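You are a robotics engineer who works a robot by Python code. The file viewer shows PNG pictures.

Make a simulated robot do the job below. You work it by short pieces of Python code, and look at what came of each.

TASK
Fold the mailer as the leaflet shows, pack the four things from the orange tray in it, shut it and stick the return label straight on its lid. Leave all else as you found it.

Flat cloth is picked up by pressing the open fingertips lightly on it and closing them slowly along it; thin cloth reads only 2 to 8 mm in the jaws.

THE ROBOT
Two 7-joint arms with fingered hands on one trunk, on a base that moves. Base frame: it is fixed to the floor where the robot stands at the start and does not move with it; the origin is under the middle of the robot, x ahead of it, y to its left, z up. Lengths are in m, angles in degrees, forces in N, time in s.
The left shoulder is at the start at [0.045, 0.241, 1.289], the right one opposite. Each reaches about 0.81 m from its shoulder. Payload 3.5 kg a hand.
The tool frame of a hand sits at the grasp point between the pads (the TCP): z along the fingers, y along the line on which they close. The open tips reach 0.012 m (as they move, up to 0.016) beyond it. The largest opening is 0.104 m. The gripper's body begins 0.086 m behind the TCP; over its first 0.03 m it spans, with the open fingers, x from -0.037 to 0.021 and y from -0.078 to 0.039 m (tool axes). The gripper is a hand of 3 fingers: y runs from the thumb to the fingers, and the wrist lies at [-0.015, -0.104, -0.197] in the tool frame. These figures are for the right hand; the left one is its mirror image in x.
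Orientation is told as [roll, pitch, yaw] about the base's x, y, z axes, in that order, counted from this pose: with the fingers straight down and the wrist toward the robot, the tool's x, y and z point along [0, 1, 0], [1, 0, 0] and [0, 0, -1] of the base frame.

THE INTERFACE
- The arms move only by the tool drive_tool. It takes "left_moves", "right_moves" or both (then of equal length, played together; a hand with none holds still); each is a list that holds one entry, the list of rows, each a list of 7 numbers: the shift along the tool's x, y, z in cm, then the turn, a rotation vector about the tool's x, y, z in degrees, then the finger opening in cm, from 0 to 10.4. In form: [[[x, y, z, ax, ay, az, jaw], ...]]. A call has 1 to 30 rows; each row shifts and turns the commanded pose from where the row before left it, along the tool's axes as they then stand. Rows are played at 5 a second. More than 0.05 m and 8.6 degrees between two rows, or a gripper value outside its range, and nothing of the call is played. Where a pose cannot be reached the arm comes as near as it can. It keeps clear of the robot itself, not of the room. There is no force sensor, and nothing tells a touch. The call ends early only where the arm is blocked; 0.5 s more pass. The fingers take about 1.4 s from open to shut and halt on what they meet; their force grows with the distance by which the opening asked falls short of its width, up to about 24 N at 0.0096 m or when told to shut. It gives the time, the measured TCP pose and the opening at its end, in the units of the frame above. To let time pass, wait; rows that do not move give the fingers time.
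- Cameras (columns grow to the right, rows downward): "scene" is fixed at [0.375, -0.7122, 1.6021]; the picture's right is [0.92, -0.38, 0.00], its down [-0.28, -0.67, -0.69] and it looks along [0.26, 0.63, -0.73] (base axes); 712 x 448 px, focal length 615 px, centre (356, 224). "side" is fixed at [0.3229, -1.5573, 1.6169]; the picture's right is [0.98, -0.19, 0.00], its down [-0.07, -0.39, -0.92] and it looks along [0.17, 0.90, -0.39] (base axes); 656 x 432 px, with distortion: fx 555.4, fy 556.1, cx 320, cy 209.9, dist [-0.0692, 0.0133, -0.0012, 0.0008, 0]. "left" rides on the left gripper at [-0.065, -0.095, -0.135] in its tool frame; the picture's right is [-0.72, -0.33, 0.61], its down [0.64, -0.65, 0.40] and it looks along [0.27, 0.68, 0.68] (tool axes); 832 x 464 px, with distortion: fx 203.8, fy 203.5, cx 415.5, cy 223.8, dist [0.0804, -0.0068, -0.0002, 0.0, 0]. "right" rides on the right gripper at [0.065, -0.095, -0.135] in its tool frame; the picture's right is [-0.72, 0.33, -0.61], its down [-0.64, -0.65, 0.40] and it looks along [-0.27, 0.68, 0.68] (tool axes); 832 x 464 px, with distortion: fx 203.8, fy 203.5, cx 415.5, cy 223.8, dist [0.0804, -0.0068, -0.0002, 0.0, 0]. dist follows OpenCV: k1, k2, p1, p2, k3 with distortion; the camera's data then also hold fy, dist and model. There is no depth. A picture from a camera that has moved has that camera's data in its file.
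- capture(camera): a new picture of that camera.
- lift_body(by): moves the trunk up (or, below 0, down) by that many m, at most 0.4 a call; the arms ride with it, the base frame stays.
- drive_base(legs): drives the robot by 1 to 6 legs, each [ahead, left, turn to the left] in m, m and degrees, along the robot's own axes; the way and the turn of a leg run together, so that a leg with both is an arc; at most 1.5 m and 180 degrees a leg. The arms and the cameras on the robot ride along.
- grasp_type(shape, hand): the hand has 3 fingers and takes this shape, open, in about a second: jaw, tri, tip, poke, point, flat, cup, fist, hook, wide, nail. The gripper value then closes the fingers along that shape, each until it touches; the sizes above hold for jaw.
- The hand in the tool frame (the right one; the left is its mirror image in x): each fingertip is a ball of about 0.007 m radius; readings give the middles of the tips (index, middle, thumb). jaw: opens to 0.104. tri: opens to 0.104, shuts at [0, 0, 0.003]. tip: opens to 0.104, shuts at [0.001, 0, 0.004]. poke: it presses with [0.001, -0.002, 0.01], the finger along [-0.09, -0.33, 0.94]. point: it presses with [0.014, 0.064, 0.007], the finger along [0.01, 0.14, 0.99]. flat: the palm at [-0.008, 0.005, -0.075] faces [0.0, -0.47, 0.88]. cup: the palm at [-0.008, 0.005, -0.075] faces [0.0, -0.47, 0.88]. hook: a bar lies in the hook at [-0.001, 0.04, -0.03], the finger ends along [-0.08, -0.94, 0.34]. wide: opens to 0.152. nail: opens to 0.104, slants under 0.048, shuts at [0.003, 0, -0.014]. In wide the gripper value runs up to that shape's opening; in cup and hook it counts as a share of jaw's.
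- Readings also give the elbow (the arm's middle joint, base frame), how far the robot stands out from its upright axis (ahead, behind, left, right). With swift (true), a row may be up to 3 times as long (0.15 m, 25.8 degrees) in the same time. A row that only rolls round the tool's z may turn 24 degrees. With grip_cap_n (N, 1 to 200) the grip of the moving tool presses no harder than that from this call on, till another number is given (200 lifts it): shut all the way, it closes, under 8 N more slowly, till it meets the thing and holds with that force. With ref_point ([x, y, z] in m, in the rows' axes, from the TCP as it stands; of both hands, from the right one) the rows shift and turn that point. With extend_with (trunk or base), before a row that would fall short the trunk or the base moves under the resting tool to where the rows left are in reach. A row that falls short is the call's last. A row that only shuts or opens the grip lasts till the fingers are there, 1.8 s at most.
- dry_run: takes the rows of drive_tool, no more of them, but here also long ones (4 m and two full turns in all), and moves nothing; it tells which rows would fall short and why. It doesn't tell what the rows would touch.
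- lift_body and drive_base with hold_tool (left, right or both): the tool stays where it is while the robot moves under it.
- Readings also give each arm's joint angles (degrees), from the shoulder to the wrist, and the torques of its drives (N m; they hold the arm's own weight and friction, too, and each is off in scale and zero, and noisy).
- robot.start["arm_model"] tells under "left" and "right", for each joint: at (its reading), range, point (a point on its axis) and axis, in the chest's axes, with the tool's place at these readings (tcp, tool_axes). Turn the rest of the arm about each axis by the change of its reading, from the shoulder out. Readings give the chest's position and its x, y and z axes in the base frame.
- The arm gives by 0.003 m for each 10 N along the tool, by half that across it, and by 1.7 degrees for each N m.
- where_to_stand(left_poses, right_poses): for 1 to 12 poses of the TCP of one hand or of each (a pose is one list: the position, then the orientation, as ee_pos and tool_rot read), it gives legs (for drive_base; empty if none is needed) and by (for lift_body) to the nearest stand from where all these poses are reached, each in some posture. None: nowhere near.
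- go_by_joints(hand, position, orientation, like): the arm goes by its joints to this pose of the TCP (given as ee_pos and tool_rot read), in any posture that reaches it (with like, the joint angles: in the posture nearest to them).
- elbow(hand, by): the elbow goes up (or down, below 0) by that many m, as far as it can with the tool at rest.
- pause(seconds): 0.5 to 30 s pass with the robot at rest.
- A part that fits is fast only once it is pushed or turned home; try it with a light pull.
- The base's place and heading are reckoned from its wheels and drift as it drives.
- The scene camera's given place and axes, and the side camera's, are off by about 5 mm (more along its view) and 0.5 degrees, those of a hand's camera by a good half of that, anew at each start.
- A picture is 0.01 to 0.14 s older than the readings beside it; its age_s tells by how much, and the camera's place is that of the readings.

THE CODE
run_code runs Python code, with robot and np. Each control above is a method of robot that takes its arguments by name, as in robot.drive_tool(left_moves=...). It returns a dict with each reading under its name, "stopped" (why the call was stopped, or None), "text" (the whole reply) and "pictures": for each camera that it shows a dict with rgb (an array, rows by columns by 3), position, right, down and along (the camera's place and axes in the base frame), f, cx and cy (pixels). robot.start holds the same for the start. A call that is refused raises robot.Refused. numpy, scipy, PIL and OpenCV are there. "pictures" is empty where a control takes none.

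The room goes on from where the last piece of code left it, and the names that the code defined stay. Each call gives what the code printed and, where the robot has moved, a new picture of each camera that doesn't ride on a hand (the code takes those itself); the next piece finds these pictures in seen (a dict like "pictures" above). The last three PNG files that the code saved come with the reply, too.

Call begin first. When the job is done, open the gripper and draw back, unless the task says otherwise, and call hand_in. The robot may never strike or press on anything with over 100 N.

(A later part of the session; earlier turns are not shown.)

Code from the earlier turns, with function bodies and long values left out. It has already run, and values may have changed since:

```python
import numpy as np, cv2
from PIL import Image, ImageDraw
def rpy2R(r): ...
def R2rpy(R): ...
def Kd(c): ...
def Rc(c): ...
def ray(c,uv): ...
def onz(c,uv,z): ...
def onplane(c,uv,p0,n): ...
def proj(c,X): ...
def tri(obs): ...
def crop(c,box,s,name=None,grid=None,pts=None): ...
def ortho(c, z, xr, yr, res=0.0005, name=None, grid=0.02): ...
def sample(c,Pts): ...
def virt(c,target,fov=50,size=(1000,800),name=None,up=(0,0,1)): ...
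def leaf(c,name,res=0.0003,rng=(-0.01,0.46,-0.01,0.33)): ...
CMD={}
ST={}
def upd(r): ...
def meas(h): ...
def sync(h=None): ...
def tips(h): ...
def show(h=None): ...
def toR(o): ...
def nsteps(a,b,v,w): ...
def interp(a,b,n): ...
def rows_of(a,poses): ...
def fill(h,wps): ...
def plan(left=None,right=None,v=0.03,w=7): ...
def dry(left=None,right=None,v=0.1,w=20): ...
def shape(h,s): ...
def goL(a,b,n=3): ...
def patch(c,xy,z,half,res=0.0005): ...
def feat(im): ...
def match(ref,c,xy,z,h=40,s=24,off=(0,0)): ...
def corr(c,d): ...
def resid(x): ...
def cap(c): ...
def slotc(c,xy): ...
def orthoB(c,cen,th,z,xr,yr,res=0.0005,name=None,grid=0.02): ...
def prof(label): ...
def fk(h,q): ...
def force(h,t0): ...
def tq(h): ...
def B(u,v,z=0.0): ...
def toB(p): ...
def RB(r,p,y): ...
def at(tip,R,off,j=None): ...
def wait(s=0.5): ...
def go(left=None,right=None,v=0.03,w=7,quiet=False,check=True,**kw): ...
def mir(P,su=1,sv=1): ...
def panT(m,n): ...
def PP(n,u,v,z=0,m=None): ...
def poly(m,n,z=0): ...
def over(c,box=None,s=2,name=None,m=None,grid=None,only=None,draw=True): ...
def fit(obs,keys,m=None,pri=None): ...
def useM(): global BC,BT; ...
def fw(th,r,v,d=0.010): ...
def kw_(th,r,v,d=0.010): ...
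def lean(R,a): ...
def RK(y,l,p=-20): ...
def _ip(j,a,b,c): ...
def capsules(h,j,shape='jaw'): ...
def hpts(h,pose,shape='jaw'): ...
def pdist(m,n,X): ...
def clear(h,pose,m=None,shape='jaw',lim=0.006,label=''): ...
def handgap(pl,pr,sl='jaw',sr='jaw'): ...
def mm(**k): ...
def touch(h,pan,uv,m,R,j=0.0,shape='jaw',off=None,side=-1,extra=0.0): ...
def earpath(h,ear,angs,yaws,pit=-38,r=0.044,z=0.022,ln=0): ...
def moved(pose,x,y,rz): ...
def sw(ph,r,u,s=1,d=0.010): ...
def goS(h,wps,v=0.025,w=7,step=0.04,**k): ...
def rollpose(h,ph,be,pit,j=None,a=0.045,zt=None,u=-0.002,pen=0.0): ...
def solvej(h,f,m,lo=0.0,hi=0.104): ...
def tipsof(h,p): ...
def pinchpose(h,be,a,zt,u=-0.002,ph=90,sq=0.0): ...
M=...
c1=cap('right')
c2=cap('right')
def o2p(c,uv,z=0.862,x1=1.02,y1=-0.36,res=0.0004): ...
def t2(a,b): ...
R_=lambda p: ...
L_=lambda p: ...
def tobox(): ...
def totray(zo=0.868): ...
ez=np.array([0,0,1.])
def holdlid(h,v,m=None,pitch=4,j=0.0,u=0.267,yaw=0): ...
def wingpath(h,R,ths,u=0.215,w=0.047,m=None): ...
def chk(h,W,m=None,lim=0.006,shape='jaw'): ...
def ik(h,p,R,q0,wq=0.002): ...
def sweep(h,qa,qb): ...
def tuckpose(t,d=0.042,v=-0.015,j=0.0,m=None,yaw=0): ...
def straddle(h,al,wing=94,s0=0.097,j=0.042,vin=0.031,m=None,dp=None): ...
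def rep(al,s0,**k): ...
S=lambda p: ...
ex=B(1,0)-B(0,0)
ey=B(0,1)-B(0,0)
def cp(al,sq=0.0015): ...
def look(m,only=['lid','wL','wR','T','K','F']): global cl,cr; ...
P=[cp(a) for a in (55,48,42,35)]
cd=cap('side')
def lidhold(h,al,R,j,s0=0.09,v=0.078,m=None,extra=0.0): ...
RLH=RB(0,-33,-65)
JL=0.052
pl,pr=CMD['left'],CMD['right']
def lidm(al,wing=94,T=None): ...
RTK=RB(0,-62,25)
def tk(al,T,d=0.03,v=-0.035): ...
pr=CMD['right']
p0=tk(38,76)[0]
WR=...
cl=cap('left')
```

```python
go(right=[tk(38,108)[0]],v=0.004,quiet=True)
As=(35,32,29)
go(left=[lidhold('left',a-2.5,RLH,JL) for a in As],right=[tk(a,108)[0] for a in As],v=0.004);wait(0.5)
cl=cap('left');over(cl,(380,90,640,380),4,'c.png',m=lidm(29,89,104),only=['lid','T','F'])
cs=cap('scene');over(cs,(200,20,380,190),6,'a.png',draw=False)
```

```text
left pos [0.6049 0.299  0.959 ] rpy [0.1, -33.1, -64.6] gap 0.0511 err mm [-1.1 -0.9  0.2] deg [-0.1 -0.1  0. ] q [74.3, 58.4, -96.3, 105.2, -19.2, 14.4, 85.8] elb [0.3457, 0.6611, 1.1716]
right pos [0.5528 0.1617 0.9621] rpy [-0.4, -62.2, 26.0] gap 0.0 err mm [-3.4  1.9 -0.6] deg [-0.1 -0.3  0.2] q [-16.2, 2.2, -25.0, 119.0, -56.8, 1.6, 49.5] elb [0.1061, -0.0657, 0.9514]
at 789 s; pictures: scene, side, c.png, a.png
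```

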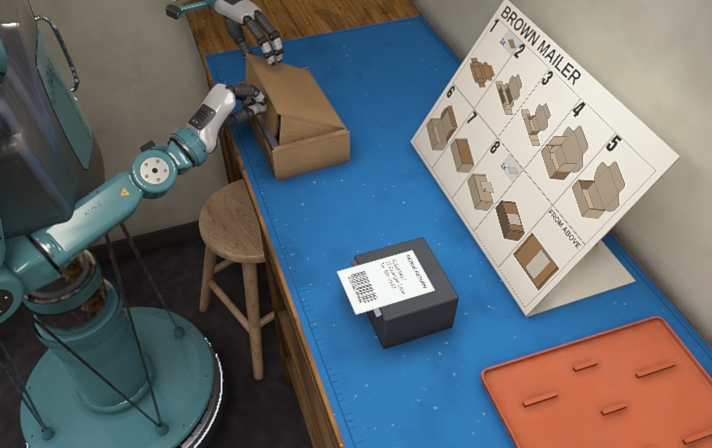

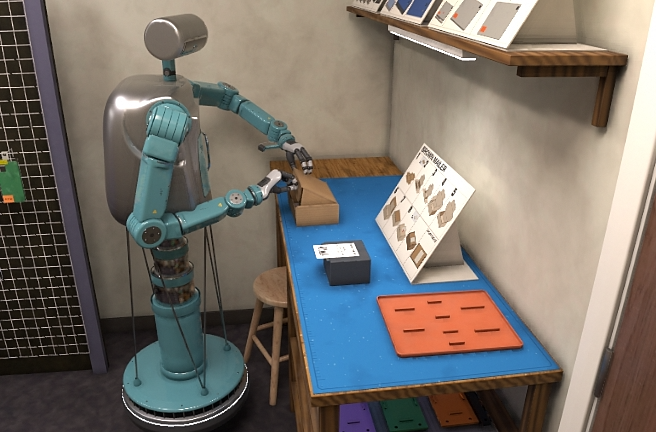

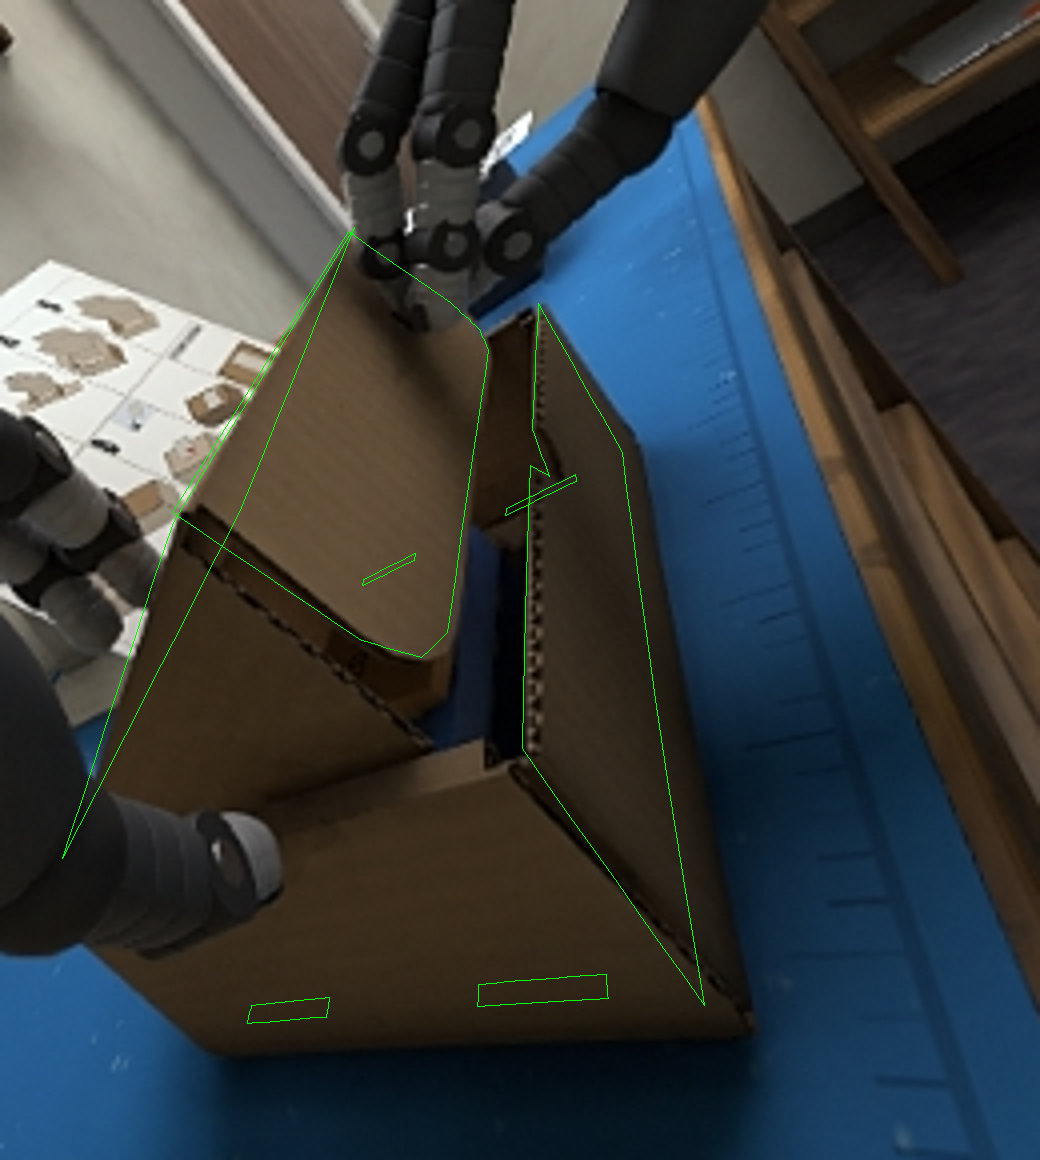

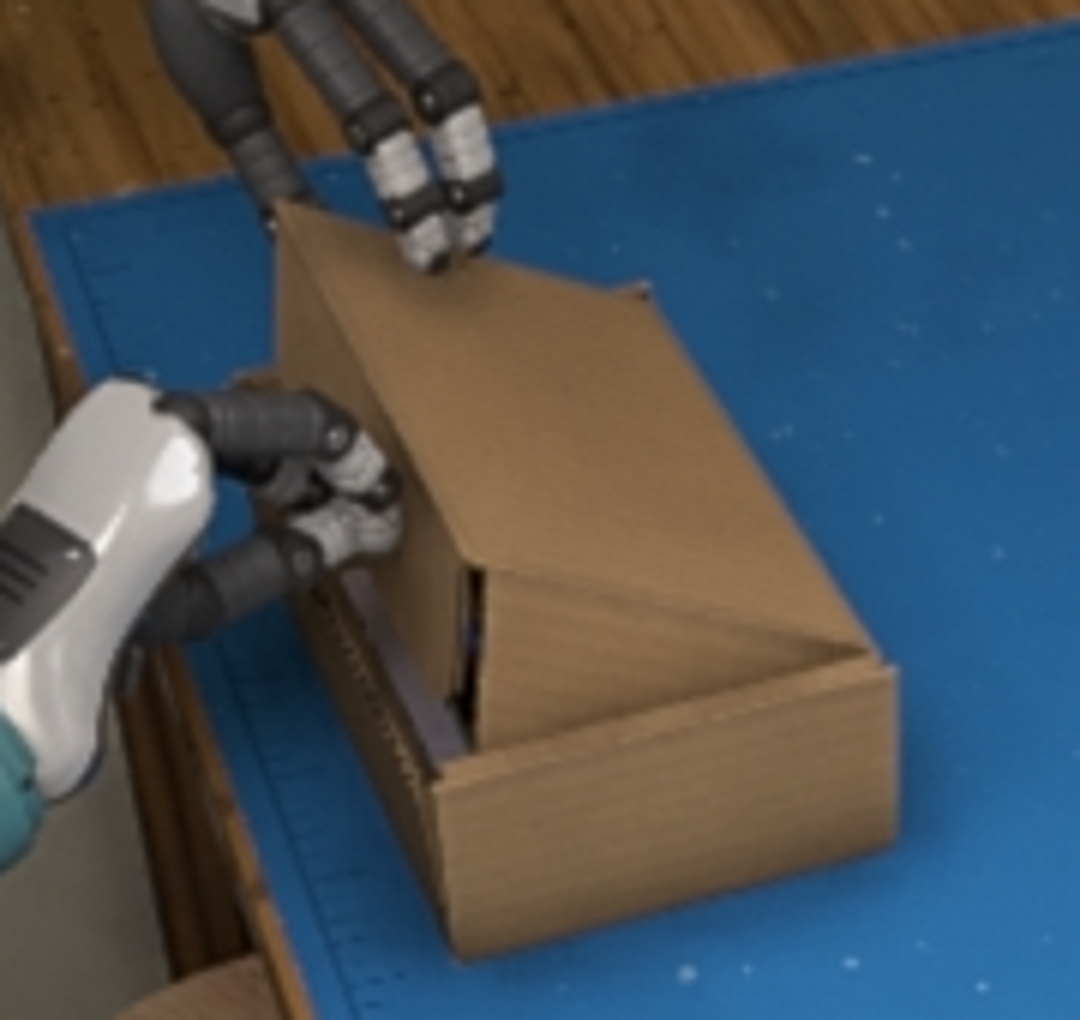

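```python
As=(26,23,21)
go(left=[lidhold('left',a-2.5,RLH,JL) for a in As],right=[(tk(a,106,d=d)[0]) for a,d in zip(As,(0.029,0.027,0.025))],v=0.004);wait(0.5)
cl=cap('left');over(cl,(380,90,640,380),3.5,'b.png',m=lidm(21,89,102),only=['lid','T','F'])
p=CMD['right'][0]
go(right=[(p-0.012*ex+0.004*ez,None,None),(p-0.025*ex+0.02*ez,None,None)],v=0.004);wait(0.5)
cl=cap('left');over(cl,(380,90,640,380),3.5,'c.png',m=lidm(21,89,97),only=['lid','T','F'])
cs=cap('scene');over(cs,(200,20,380,190),6,'a.png',draw=False)
```

```text
left pos [0.5975 0.2991 0.9494] rpy [0.0, -33.3, -64.6] gap 0.0523 err mm [-2.  -0.8  2.3] deg [-0.3 -0.1 -0. ] q [71.1, 58.6, -94.6, 105.4, -18.8, 14.0, 83.6] elb [0.3435, 0.661, 1.1667]
right pos [0.5498 0.1609 0.9492] rpy [-0.3, -61.9, 25.9] gap 0.0 err mm [-1.7  1.2  0.1] deg [-0.2  0.   0.2] q [-18.7, -1.2, -22.1, 116.8, -57.1, 6.9, 47.6] elb [0.0958, -0.0482, 0.958]
right pos [0.5257 0.1609 0.9691] rpy [-0.3, -61.9, 26.0] gap 0.0 err mm [-0.8  1.4  0. ] deg [-0.2  0.   0.3] q [-22.3, 1.6, -25.4, 123.4, -57.5, 2.9, 47.2] elb [0.0747, -0.0666, 0.9622]
at 793 s; pictures: scene, side, b.png, c.png, a.png
```

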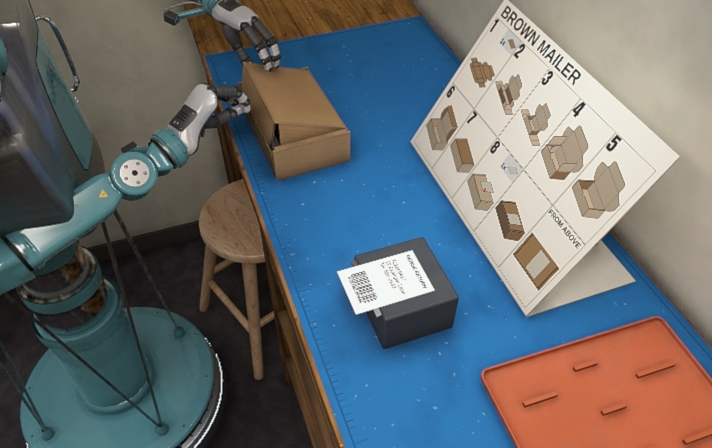

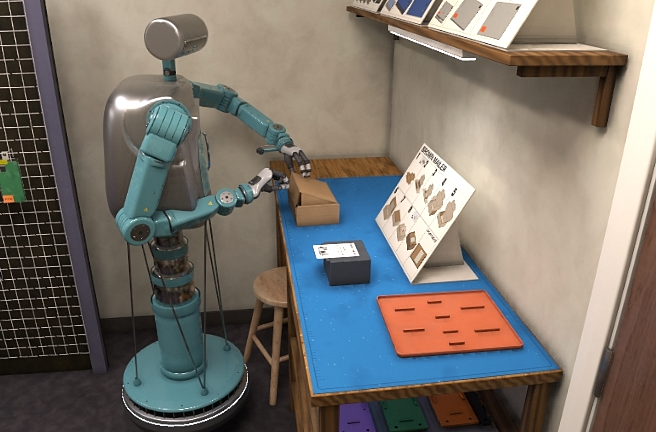

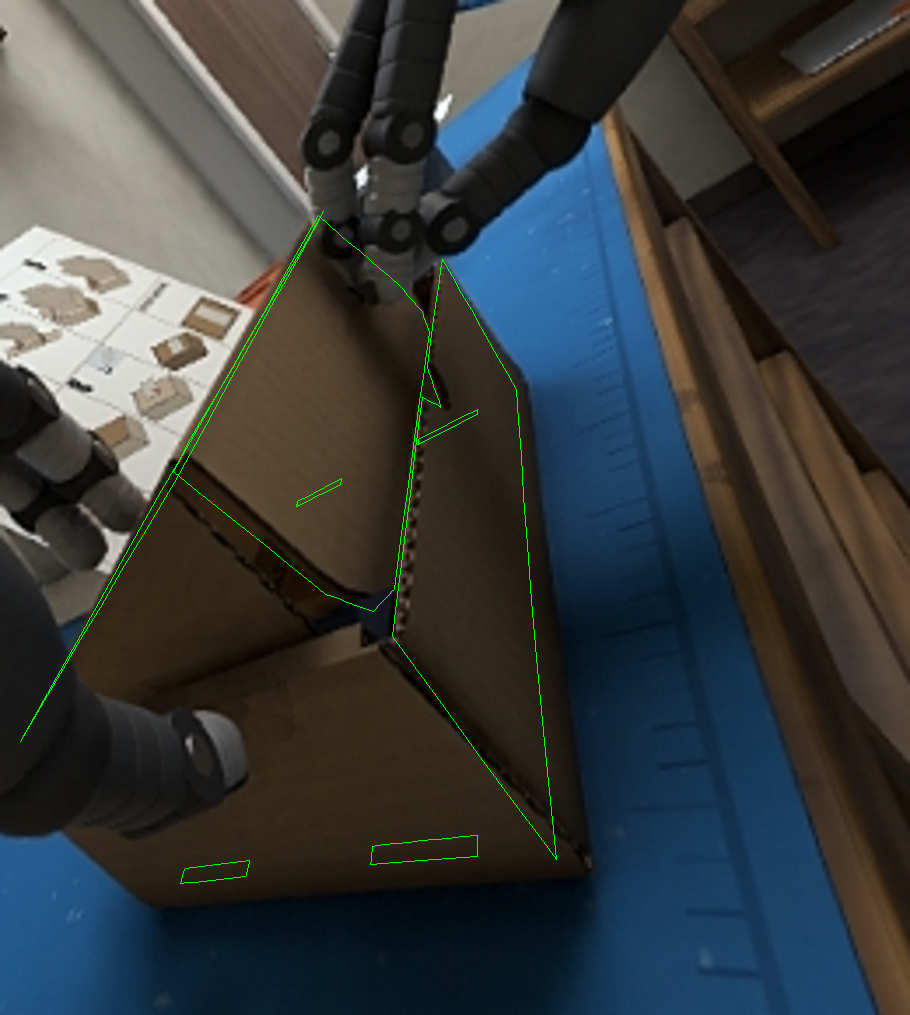

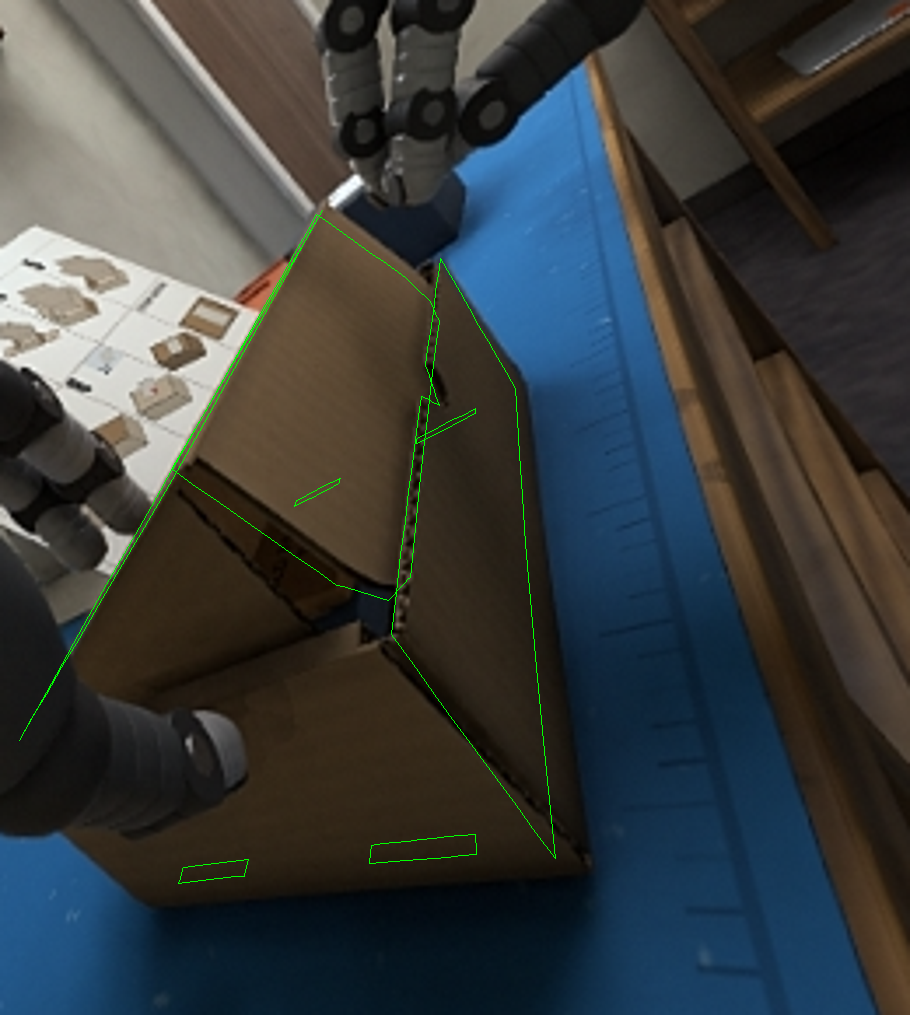

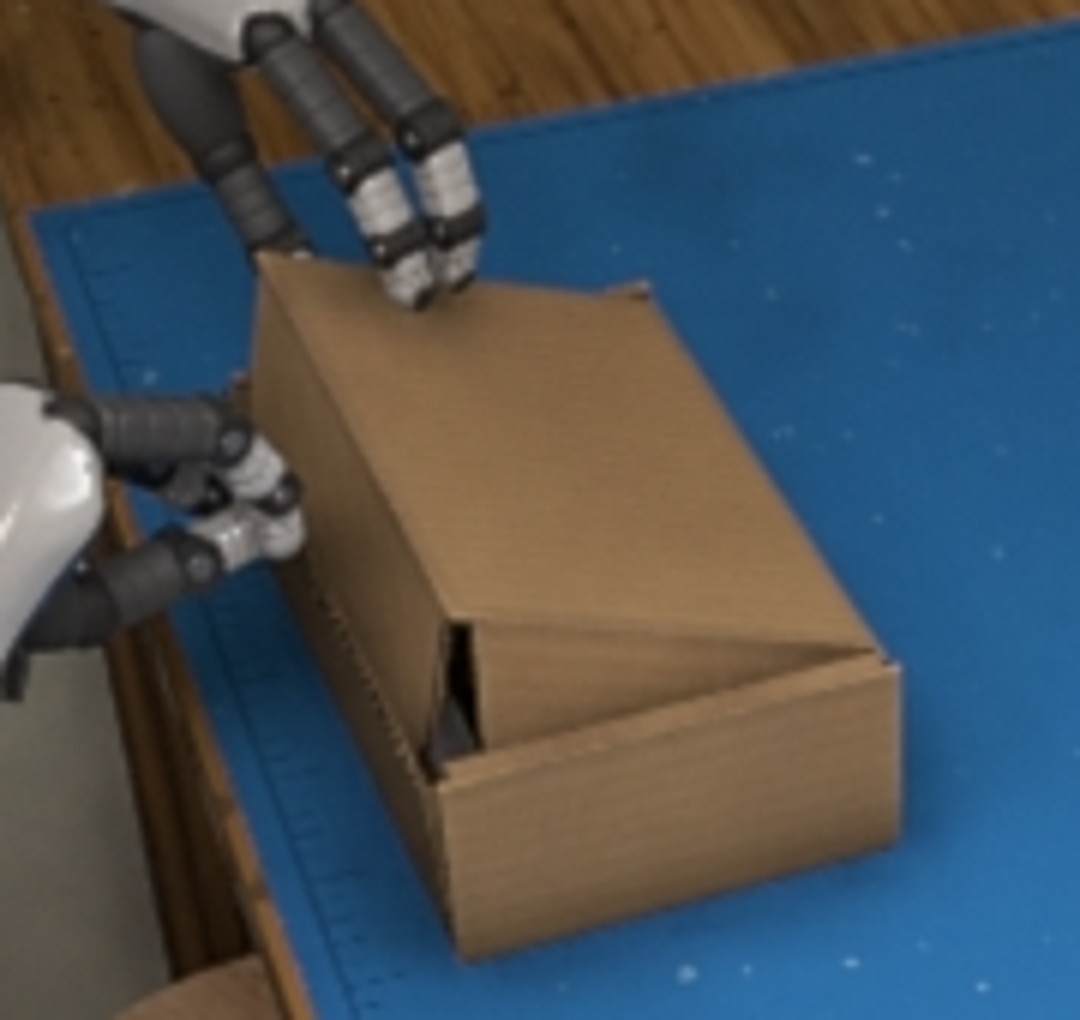

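```python
t0=tq('left')
for a in (15,10,5,1):
    go(left=[lidhold('left',a-3,RLH,JL)],v=0.004,quiet=True);wait(0.5);show('left');print(a,np.round(force('left',t0),1),np.round(toB(tips('left')),4).tolist())
cl=cap('left');over(cl,(360,70,640,380),3.5,'c.png',m=lidm(0,89,90),only=['lid'])
cs=cap('scene');over(cs,(200,20,380,190),6,'a.png',draw=False)
cr=cap('right');over(cr,(100,100,560,464),2.4,'b.png',draw=False)
```

```text
left pos [0.5955 0.2989 0.9375] rpy [0.0, -33.2, -64.7] gap 0.0519 err mm [-0.  -0.9  0.5] deg [-0.2 -0.1 -0.1] q [68.3, 58.4, -93.1, 104.9, -18.6, 14.1, 81.6] elb [0.3375, 0.6579, 1.155]
15 [ 0.  -0.2 -0.1] [[-0.0234, 0.0743, 0.0963], [-0.0081, 0.0813, 0.0966], [-0.0412, 0.1286, 0.0602]]
left pos [0.5921 0.2985 0.9299] rpy [0.1, -33.2, -64.7] gap 0.0518 err mm [-1.2 -1.3  1. ] deg [-0.1 -0.2 -0.1] q [66.3, 58.2, -92.0, 104.5, -18.4, 14.1, 80.1] elb [0.3382, 0.6584, 1.149]
10 [ 1.2 -1.1 -1.7] [[-0.0268, 0.074, 0.0887], [-0.0115, 0.0809, 0.089], [-0.0446, 0.1282, 0.0526]]
left pos [0.591  0.2997 0.9205] rpy [-0.1, -33.0, -64.8] gap 0.0517 err mm [-0.8 -0.1 -0.2] deg [-0.   0.1 -0.3] q [64.3, 57.6, -90.9, 103.4, -18.2, 14.6, 78.7] elb [0.3361, 0.6577, 1.1437]
5 [-0.7 -0.8 -2.2] [[-0.0277, 0.0752, 0.0797], [-0.0126, 0.082, 0.0795], [-0.0457, 0.1295, 0.0433]]
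left pos [0.5899 0.301  0.9158] rpy [0.1, -33.1, -64.7] gap 0.0522 err mm [-1.3  1.2  0.7] deg [-0.1 -0.1 -0.1] q [62.7, 57.4, -89.8, 102.8, -17.9, 14.8, 77.5] elb [0.3357, 0.6595, 1.1422]
1 [ 1.2 -1.1 -0.7] [[-0.0287, 0.0765, 0.075], [-0.0128, 0.0839, 0.0748], [-0.0468, 0.1308, 0.0386]]
at 799 s; pictures: scene, side, c.png, a.png, b.png
```

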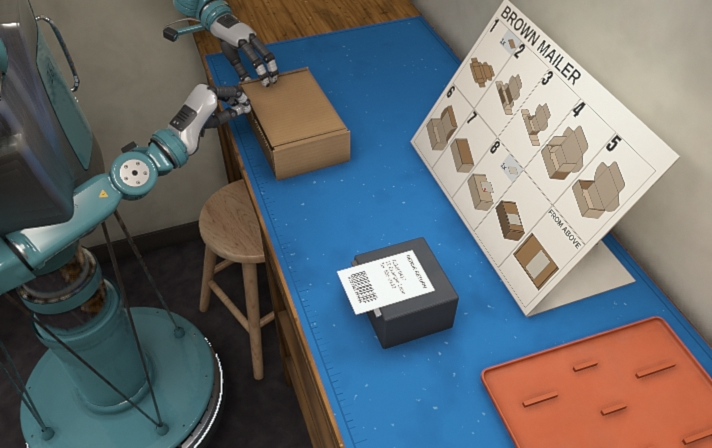

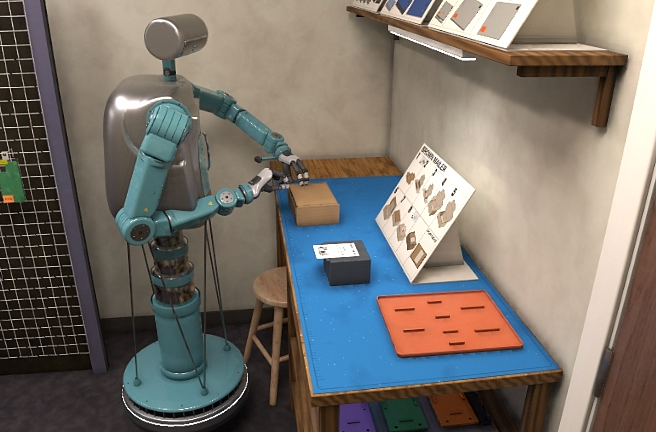

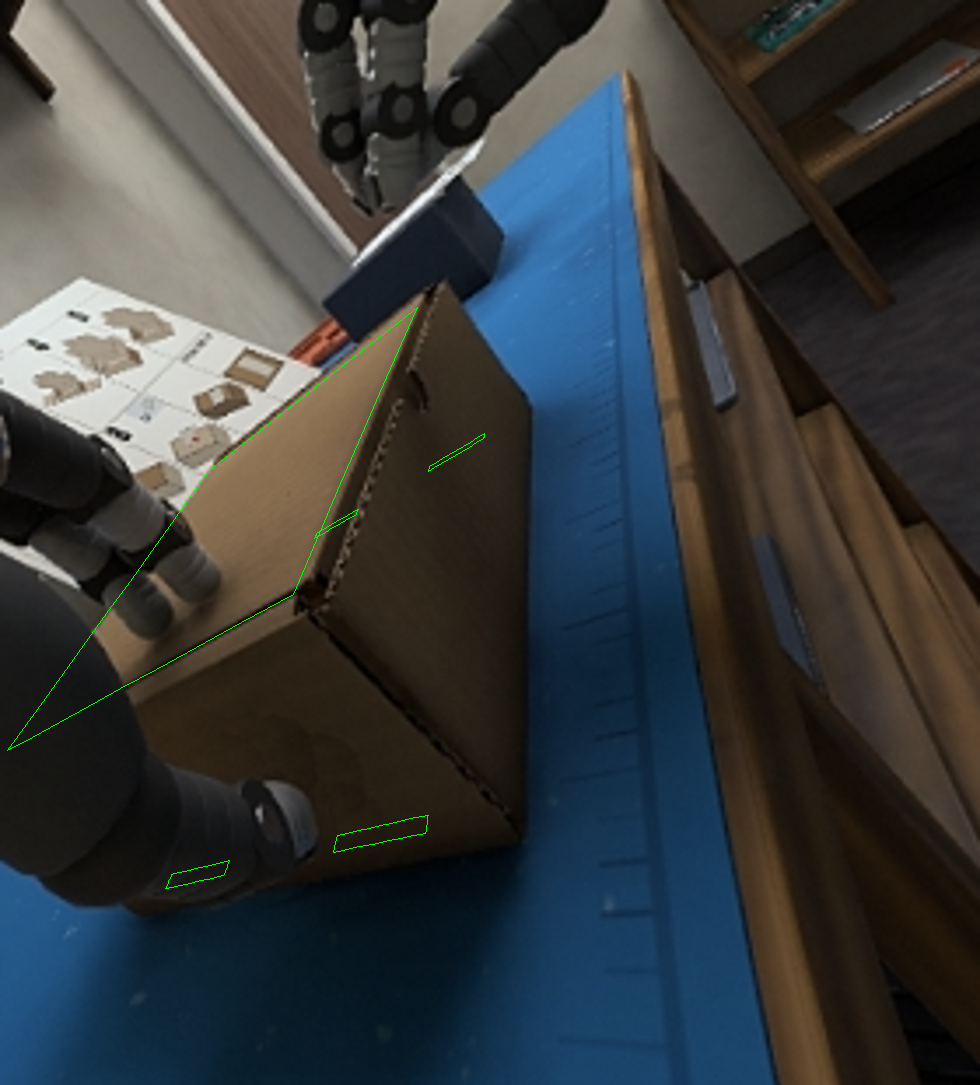

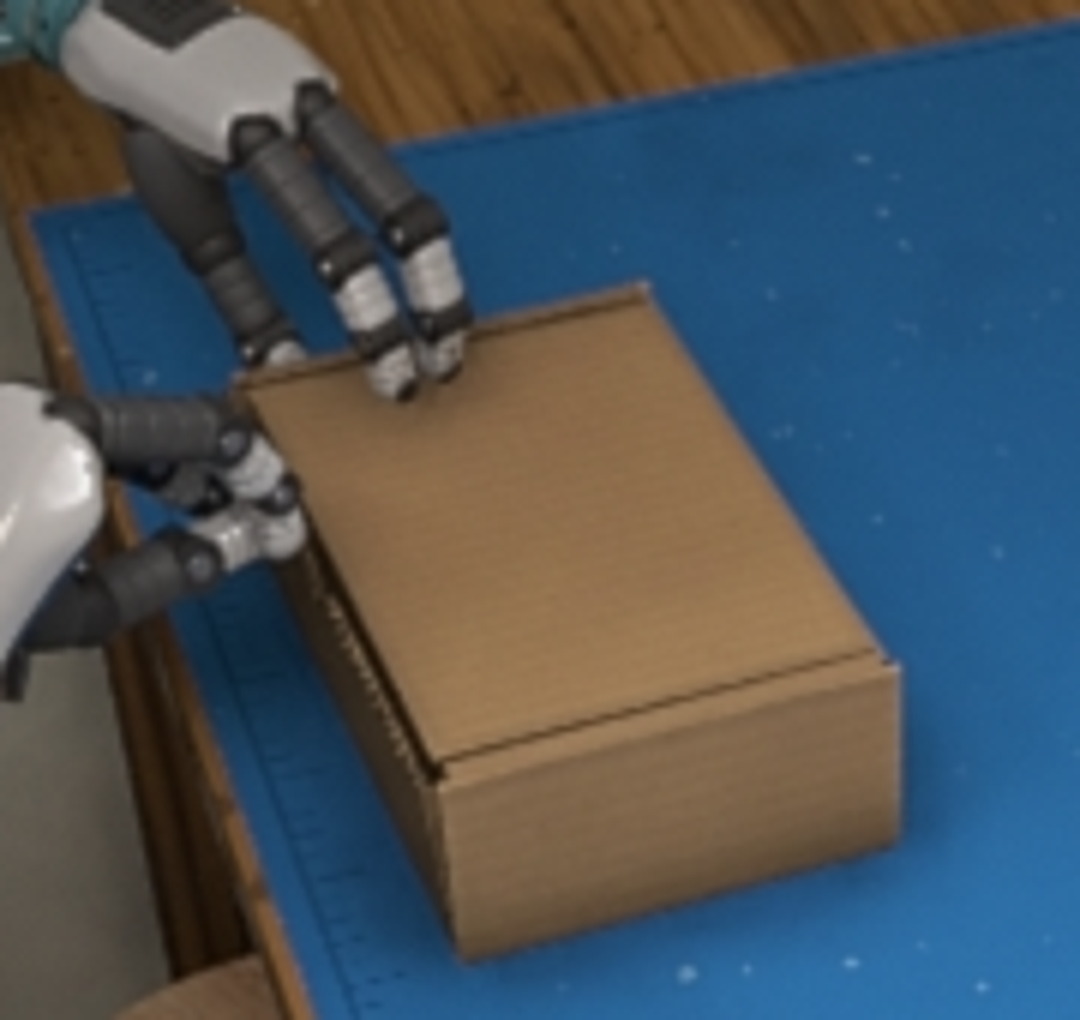

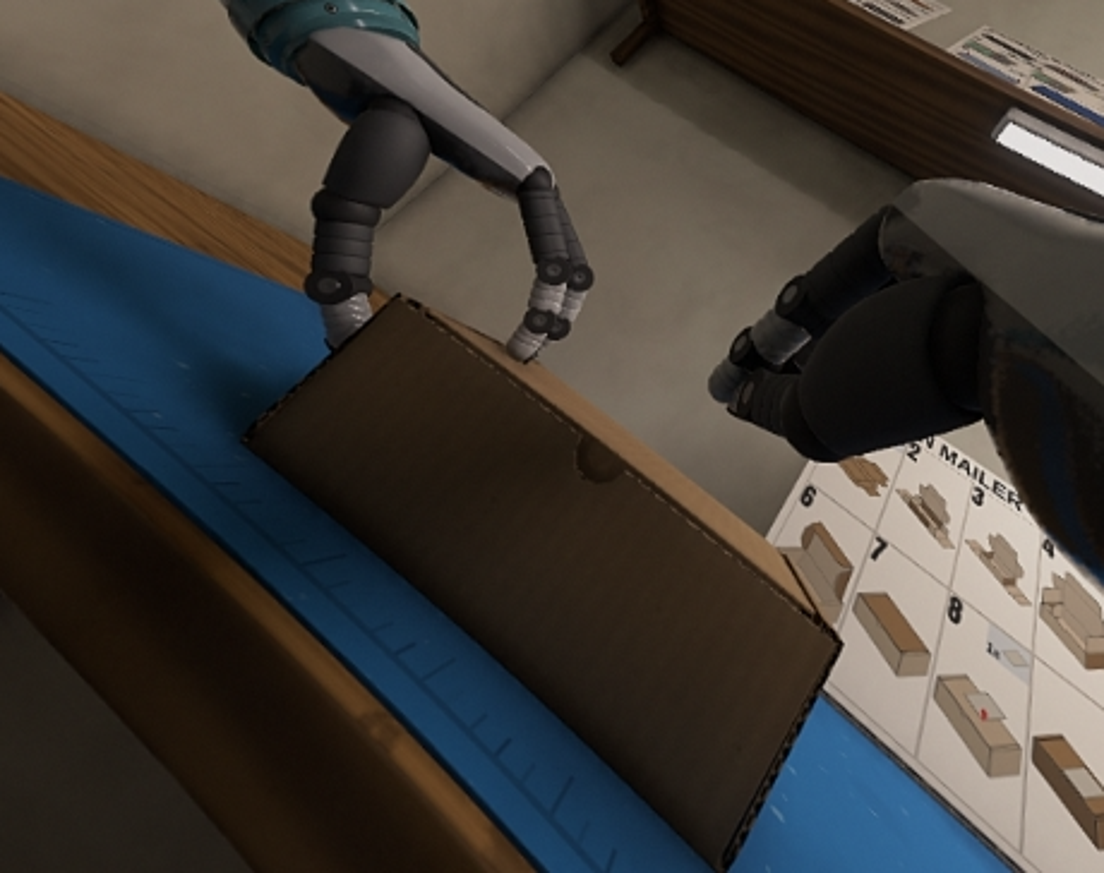

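```python
p=CMD['left'][0]
go(left=[(p-0.003*ez,None,None)],v=0.002);wait(0.5);print(np.round(force('left',t0),1))
cs=cap('scene');over(cs,(200,20,380,190),6,'a.png',draw=False)
go(left=[(p+0.015*ez,None,None),(p+0.05*ez+0.02*ey,None,None)],v=0.005);wait(2)
cs=cap('scene');over(cs,(200,20,380,190),6,'b.png',draw=False)
cl=cap('left');over(cl,(360,70,700,420),3,'c.png',m=lidm(0,89,90),only=['lid'])
```

```text
left pos [0.5904 0.2996 0.913 ] rpy [0.1, -33.1, -64.7] gap 0.0512 err mm [-0.8 -0.2  0.9] deg [-0.1 -0.1 -0.1] q [62.2, 57.2, -89.5, 102.6, -17.9, 14.8, 77.1] elb [0.3348, 0.6579, 1.1363]
[ 0.8 -0.9 -0.6]
left pos [0.5898 0.3195 0.965 ] rpy [0.0, -33.0, -64.7] gap 0.0514 err mm [-1.2 -0.3 -0.1] deg [-0.  -0.  -0.1] q [74.2, 63.3, -96.1, 108.6, -19.2, 15.9, 85.1] elb [0.325, 0.6758, 1.1789]
at 805 s; pictures: scene, side, a.png, b.png, c.png
```

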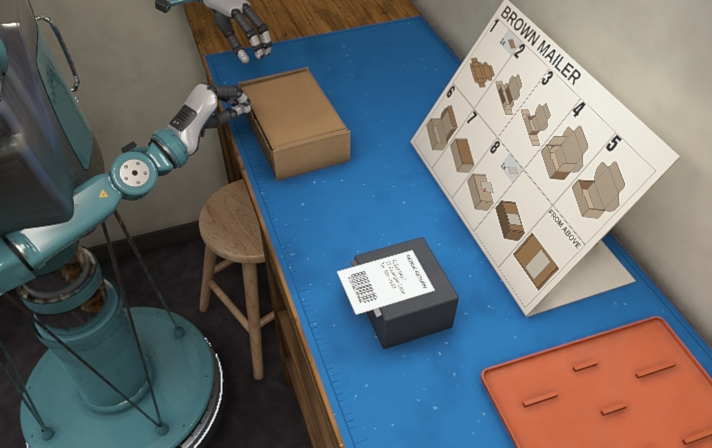

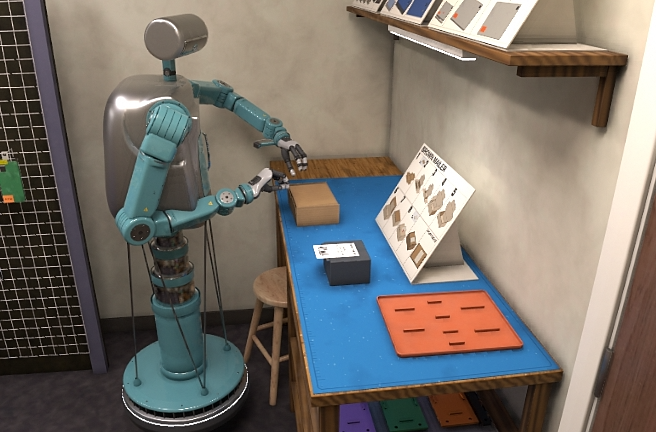

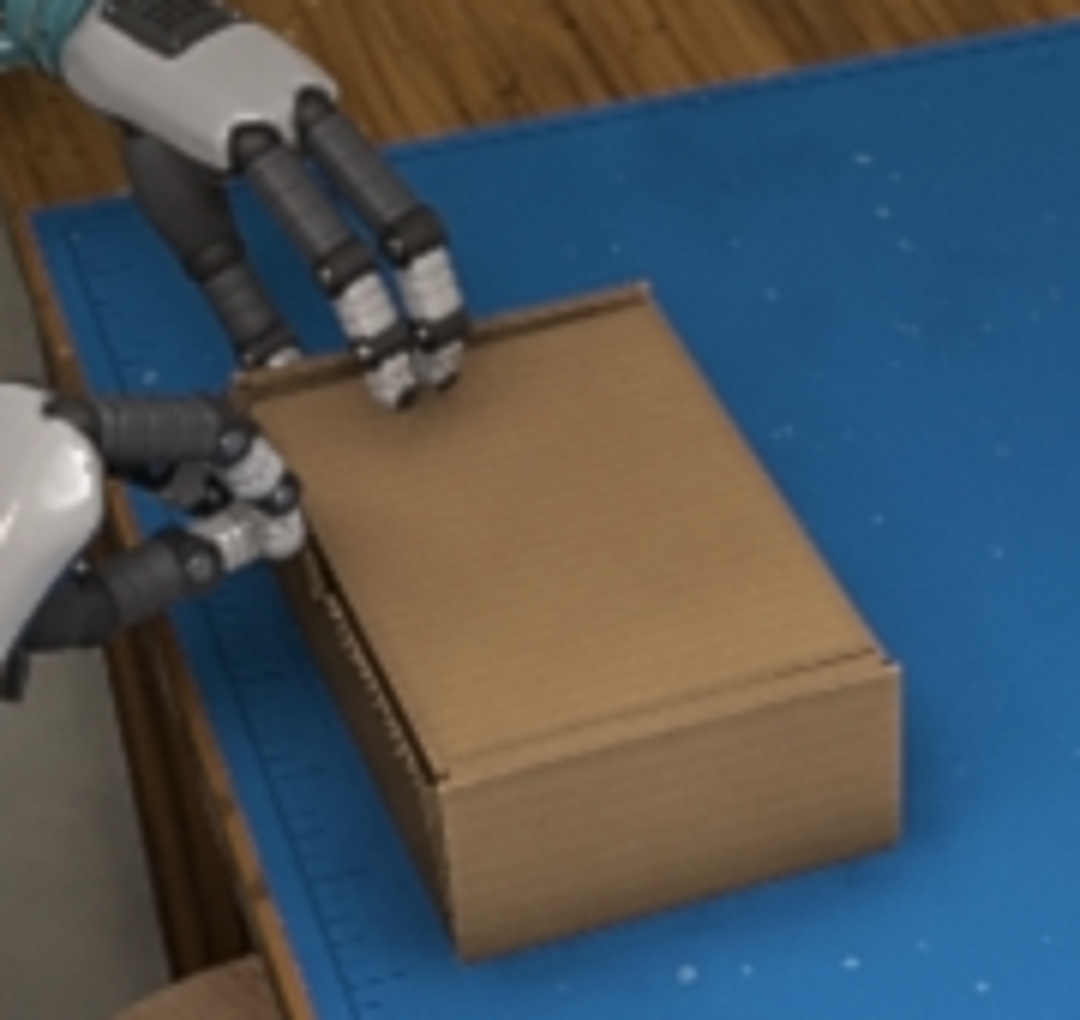

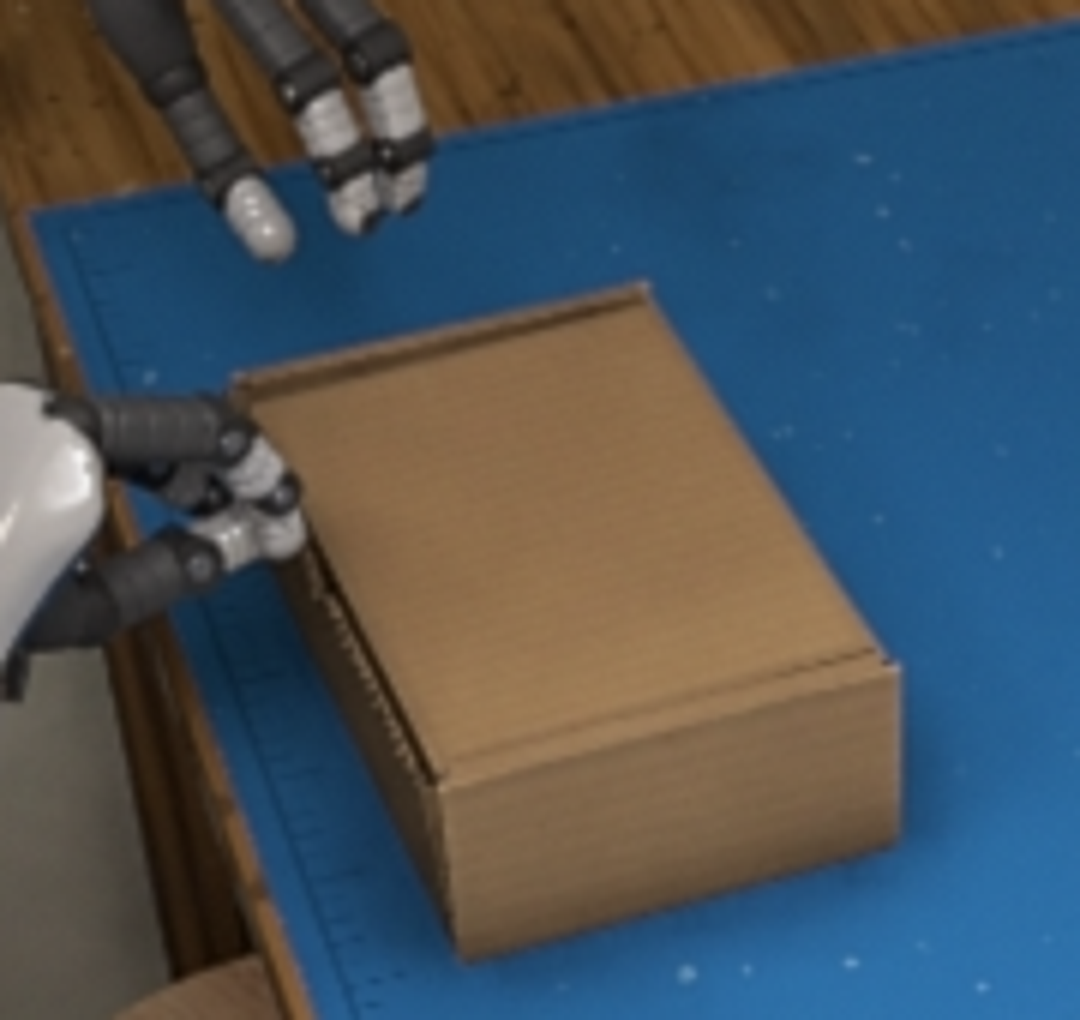

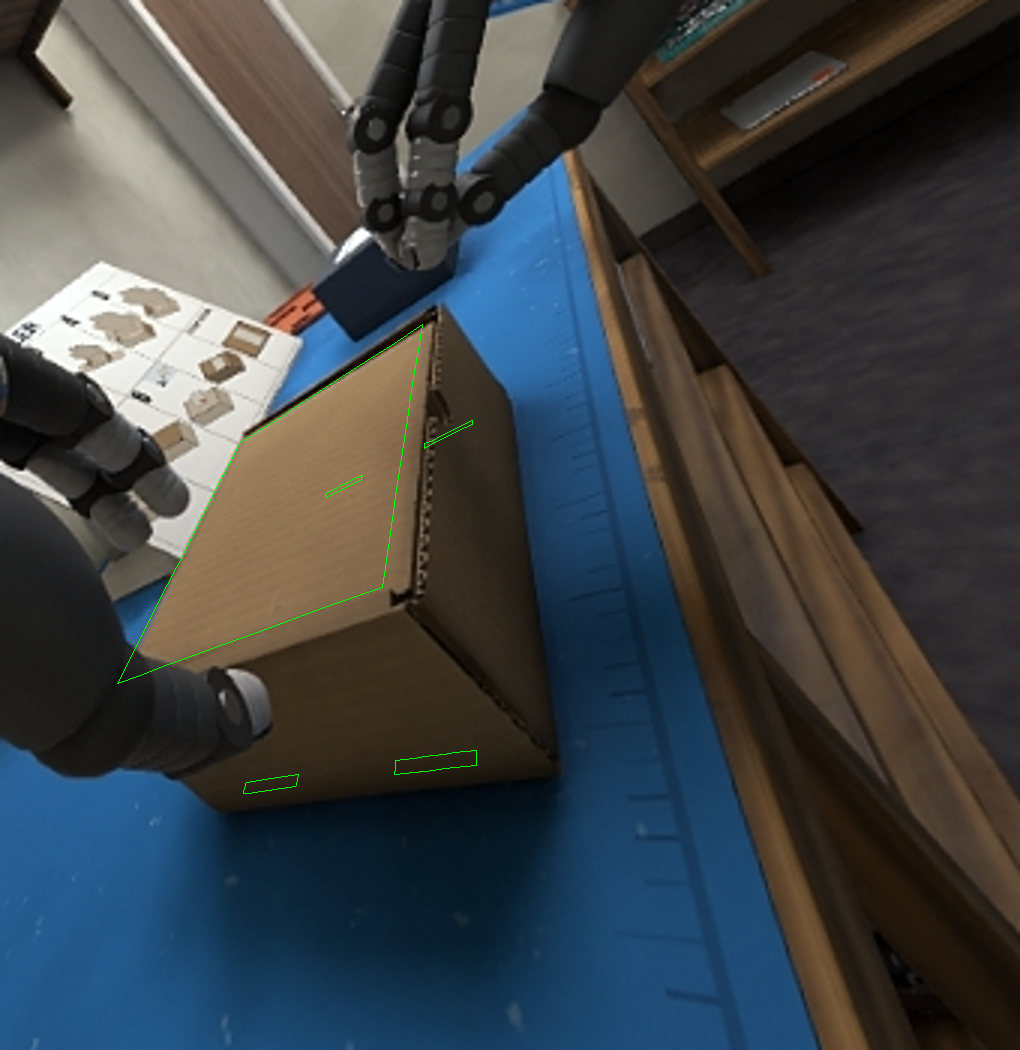

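```python
M.update(lidm(-1.5,89,90))
go(left=[((0.60,0.33,1.02),(0,-30,-50),0.0)],right=[((0.53,0.10,1.0),(0,-55,15),0.0),((0.55,-0.15,1.02),(0,-40,-10),0.0),((0.58,-0.33,1.0),(0,-10,-10),0.0)],v=0.03);wait(0.5)
c1=cap('right');ortho(c1,0.929,(0.52,0.74),(-0.36,-0.14),0.00025,'a.png',0.01)
go(right=[((0.56,-0.34,0.97),(0,-45,-10),0.0),((0.53,-0.34,0.94),(0,-70,-10),0.0)],v=0.02);wait(0.5)
c2=cap('right');virt(c2,(0.61,-0.245,0.92),40,(1200,700),'b.png');Image.fromarray(c2['rgb']).resize((1664,928),Image.BICUBIC).save('c.png');print(c2['position'])
```

```text
NOT RUN (chunk 0 of 19 rows): right hand would fall short: row 6, 7, 8, 9, 10, 11, 12 (row 6: joint 4 at its end (1 is at the shoulder); short by 0.008 m and 1.0 degrees; another posture of the arm reaches the last pose; with extend_with the robot looks for a place from which the rows are in reach)
left fingertips at the last pose, as now bent (base frame): [[0.614, 0.302, 1.034], [0.627, 0.313, 1.034], [0.581, 0.351, 1.001]]
right fingertips at the last pose, as now bent (base frame): [[0.58, -0.322, 0.996], [0.579, -0.34, 0.996], [0.578, -0.331, 0.998]]
Traceback (most recent call last):
  File "code132", line 2, in <module>
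    go(left=[((0.60,0.33,1.02),(0,-30,-50),0.0)],right=[((0.53,0.10,1.0),(0,-55,15),0.0),((0.55,-0.15,1.02),(0,-40,-10),0.0),((0.58,-0.33,1.0),(0,-10,-10),0.0)],v=0.03);wait(0.5)
    ~~^^^^^^^^^^^^^^^^^^^^^^^^^^^^^^^^^^^^^^^^^^^^^^^^^^^^^^^^^^^^^^^^^^^^^^^^^^^^^^^^^^^^^^^^^^^^^^^^^^^^^^^^^^^^^^^^^^^^^^^^^^^^^^^^^^^^^^^^^^^^^^^^^^^^^^^^^^^^^^^^^^
RuntimeError: reach
at 805 s; pictures: scene, side
```

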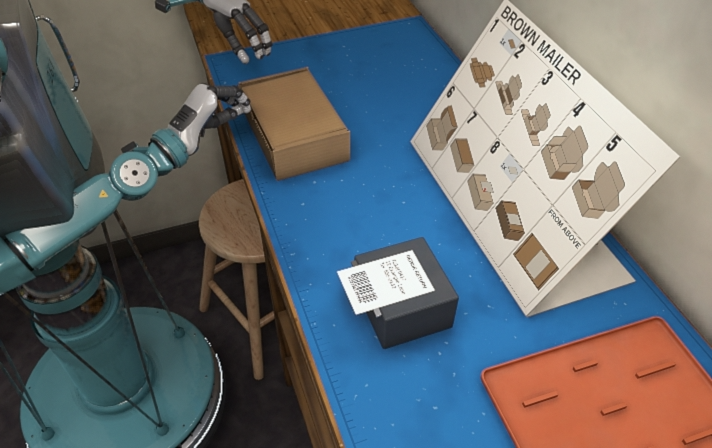

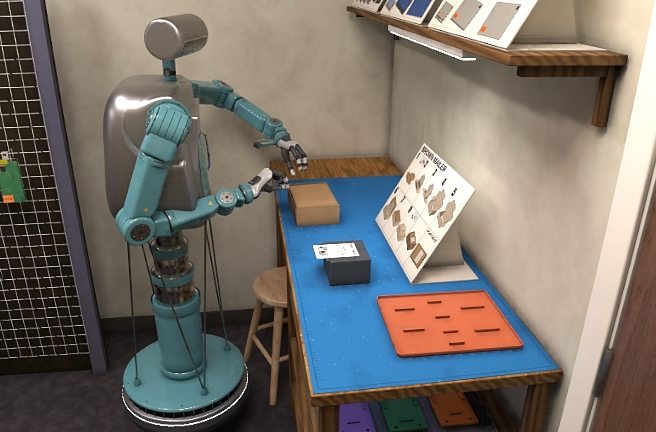

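```python
go(left=[((0.62,0.34,1.03),(0,-30,-50),0.0)],right=[((0.55,0.14,1.01),(0,-55,20),0.0)],v=0.03)
r=upd(robot.drive_base(legs=[[-0.05,-0.05,0]]));sync();print(r['stopped'],ST['robot x, y, heading'],ST['stands out'])
go(right=[((0.57,0.0,1.02),(0,-40,5),0.0),((0.59,-0.15,1.02),(0,-25,-5),0.0),((0.60,-0.33,1.0),(0,-10,-10),0.0)],v=0.03);wait(0.5)
c1=cap('right');ortho(c1,0.929,(0.52,0.74),(-0.36,-0.14),0.00025,'a.png',0.01)
go(right=[((0.58,-0.36,0.97),(0,-45,-10),0.0),((0.56,-0.37,0.94),(0,-68,-15),0.0)],v=0.02);wait(0.5)
c2=cap('right');virt(c2,(0.61,-0.245,0.92),50,(1200,700),'b.png');Image.fromarray(c2['rgb']).resize((1664,928),Image.BICUBIC).save('c.png');print(c2['position'])
```

```text
left pos [0.6188 0.3397 1.0287] rpy [0.0, -30.0, -49.9] gap 0.0242 err mm [-1.2 -0.3 -1.3] deg [0.  0.  0.1] q [110.0, 63.6, -126.5, 118.4, -19.0, -2.6, 104.2] elb [0.3298, 0.6752, 1.2644]
right pos [0.5482 0.141  1.0103] rpy [0.0, -55.2, 19.8] gap 0.0 err mm [-1.8  1.   0.3] deg [ 0.1 -0.2 -0.2] q [-8.4, 13.9, -37.1, 133.9, -44.7, -30.5, 41.9] elb [0.1454, -0.1242, 0.949]
None [0.0883, 0.1198, 1.1] [0.517, 0.24, 0.574, 0.367]
right pos [ 0.6006 -0.3295  1.0012] rpy [-0.1, -10.3, -9.9] gap 0.0 err mm [0.6 0.5 1.2] deg [-0.1 -0.3  0.1] q [15.9, 45.1, 12.5, 110.1, 36.2, -77.5, 15.5] elb [0.2161, -0.3318, 1.0418]
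right pos [ 0.5601 -0.3695  0.9407] rpy [0.4, -68.0, -15.6] gap 0.0 err mm [0.1 0.5 0.7] deg [ 0.1 -0.  -0.2] q [-14.9, 23.0, 19.8, 96.1, 30.1, 21.7, -2.3] elb [0.0799, -0.2446, 0.9774]
[ 0.4183 -0.2633  0.9047]
at 815 s; pictures: scene, side, a.png, b.png, c.png
```

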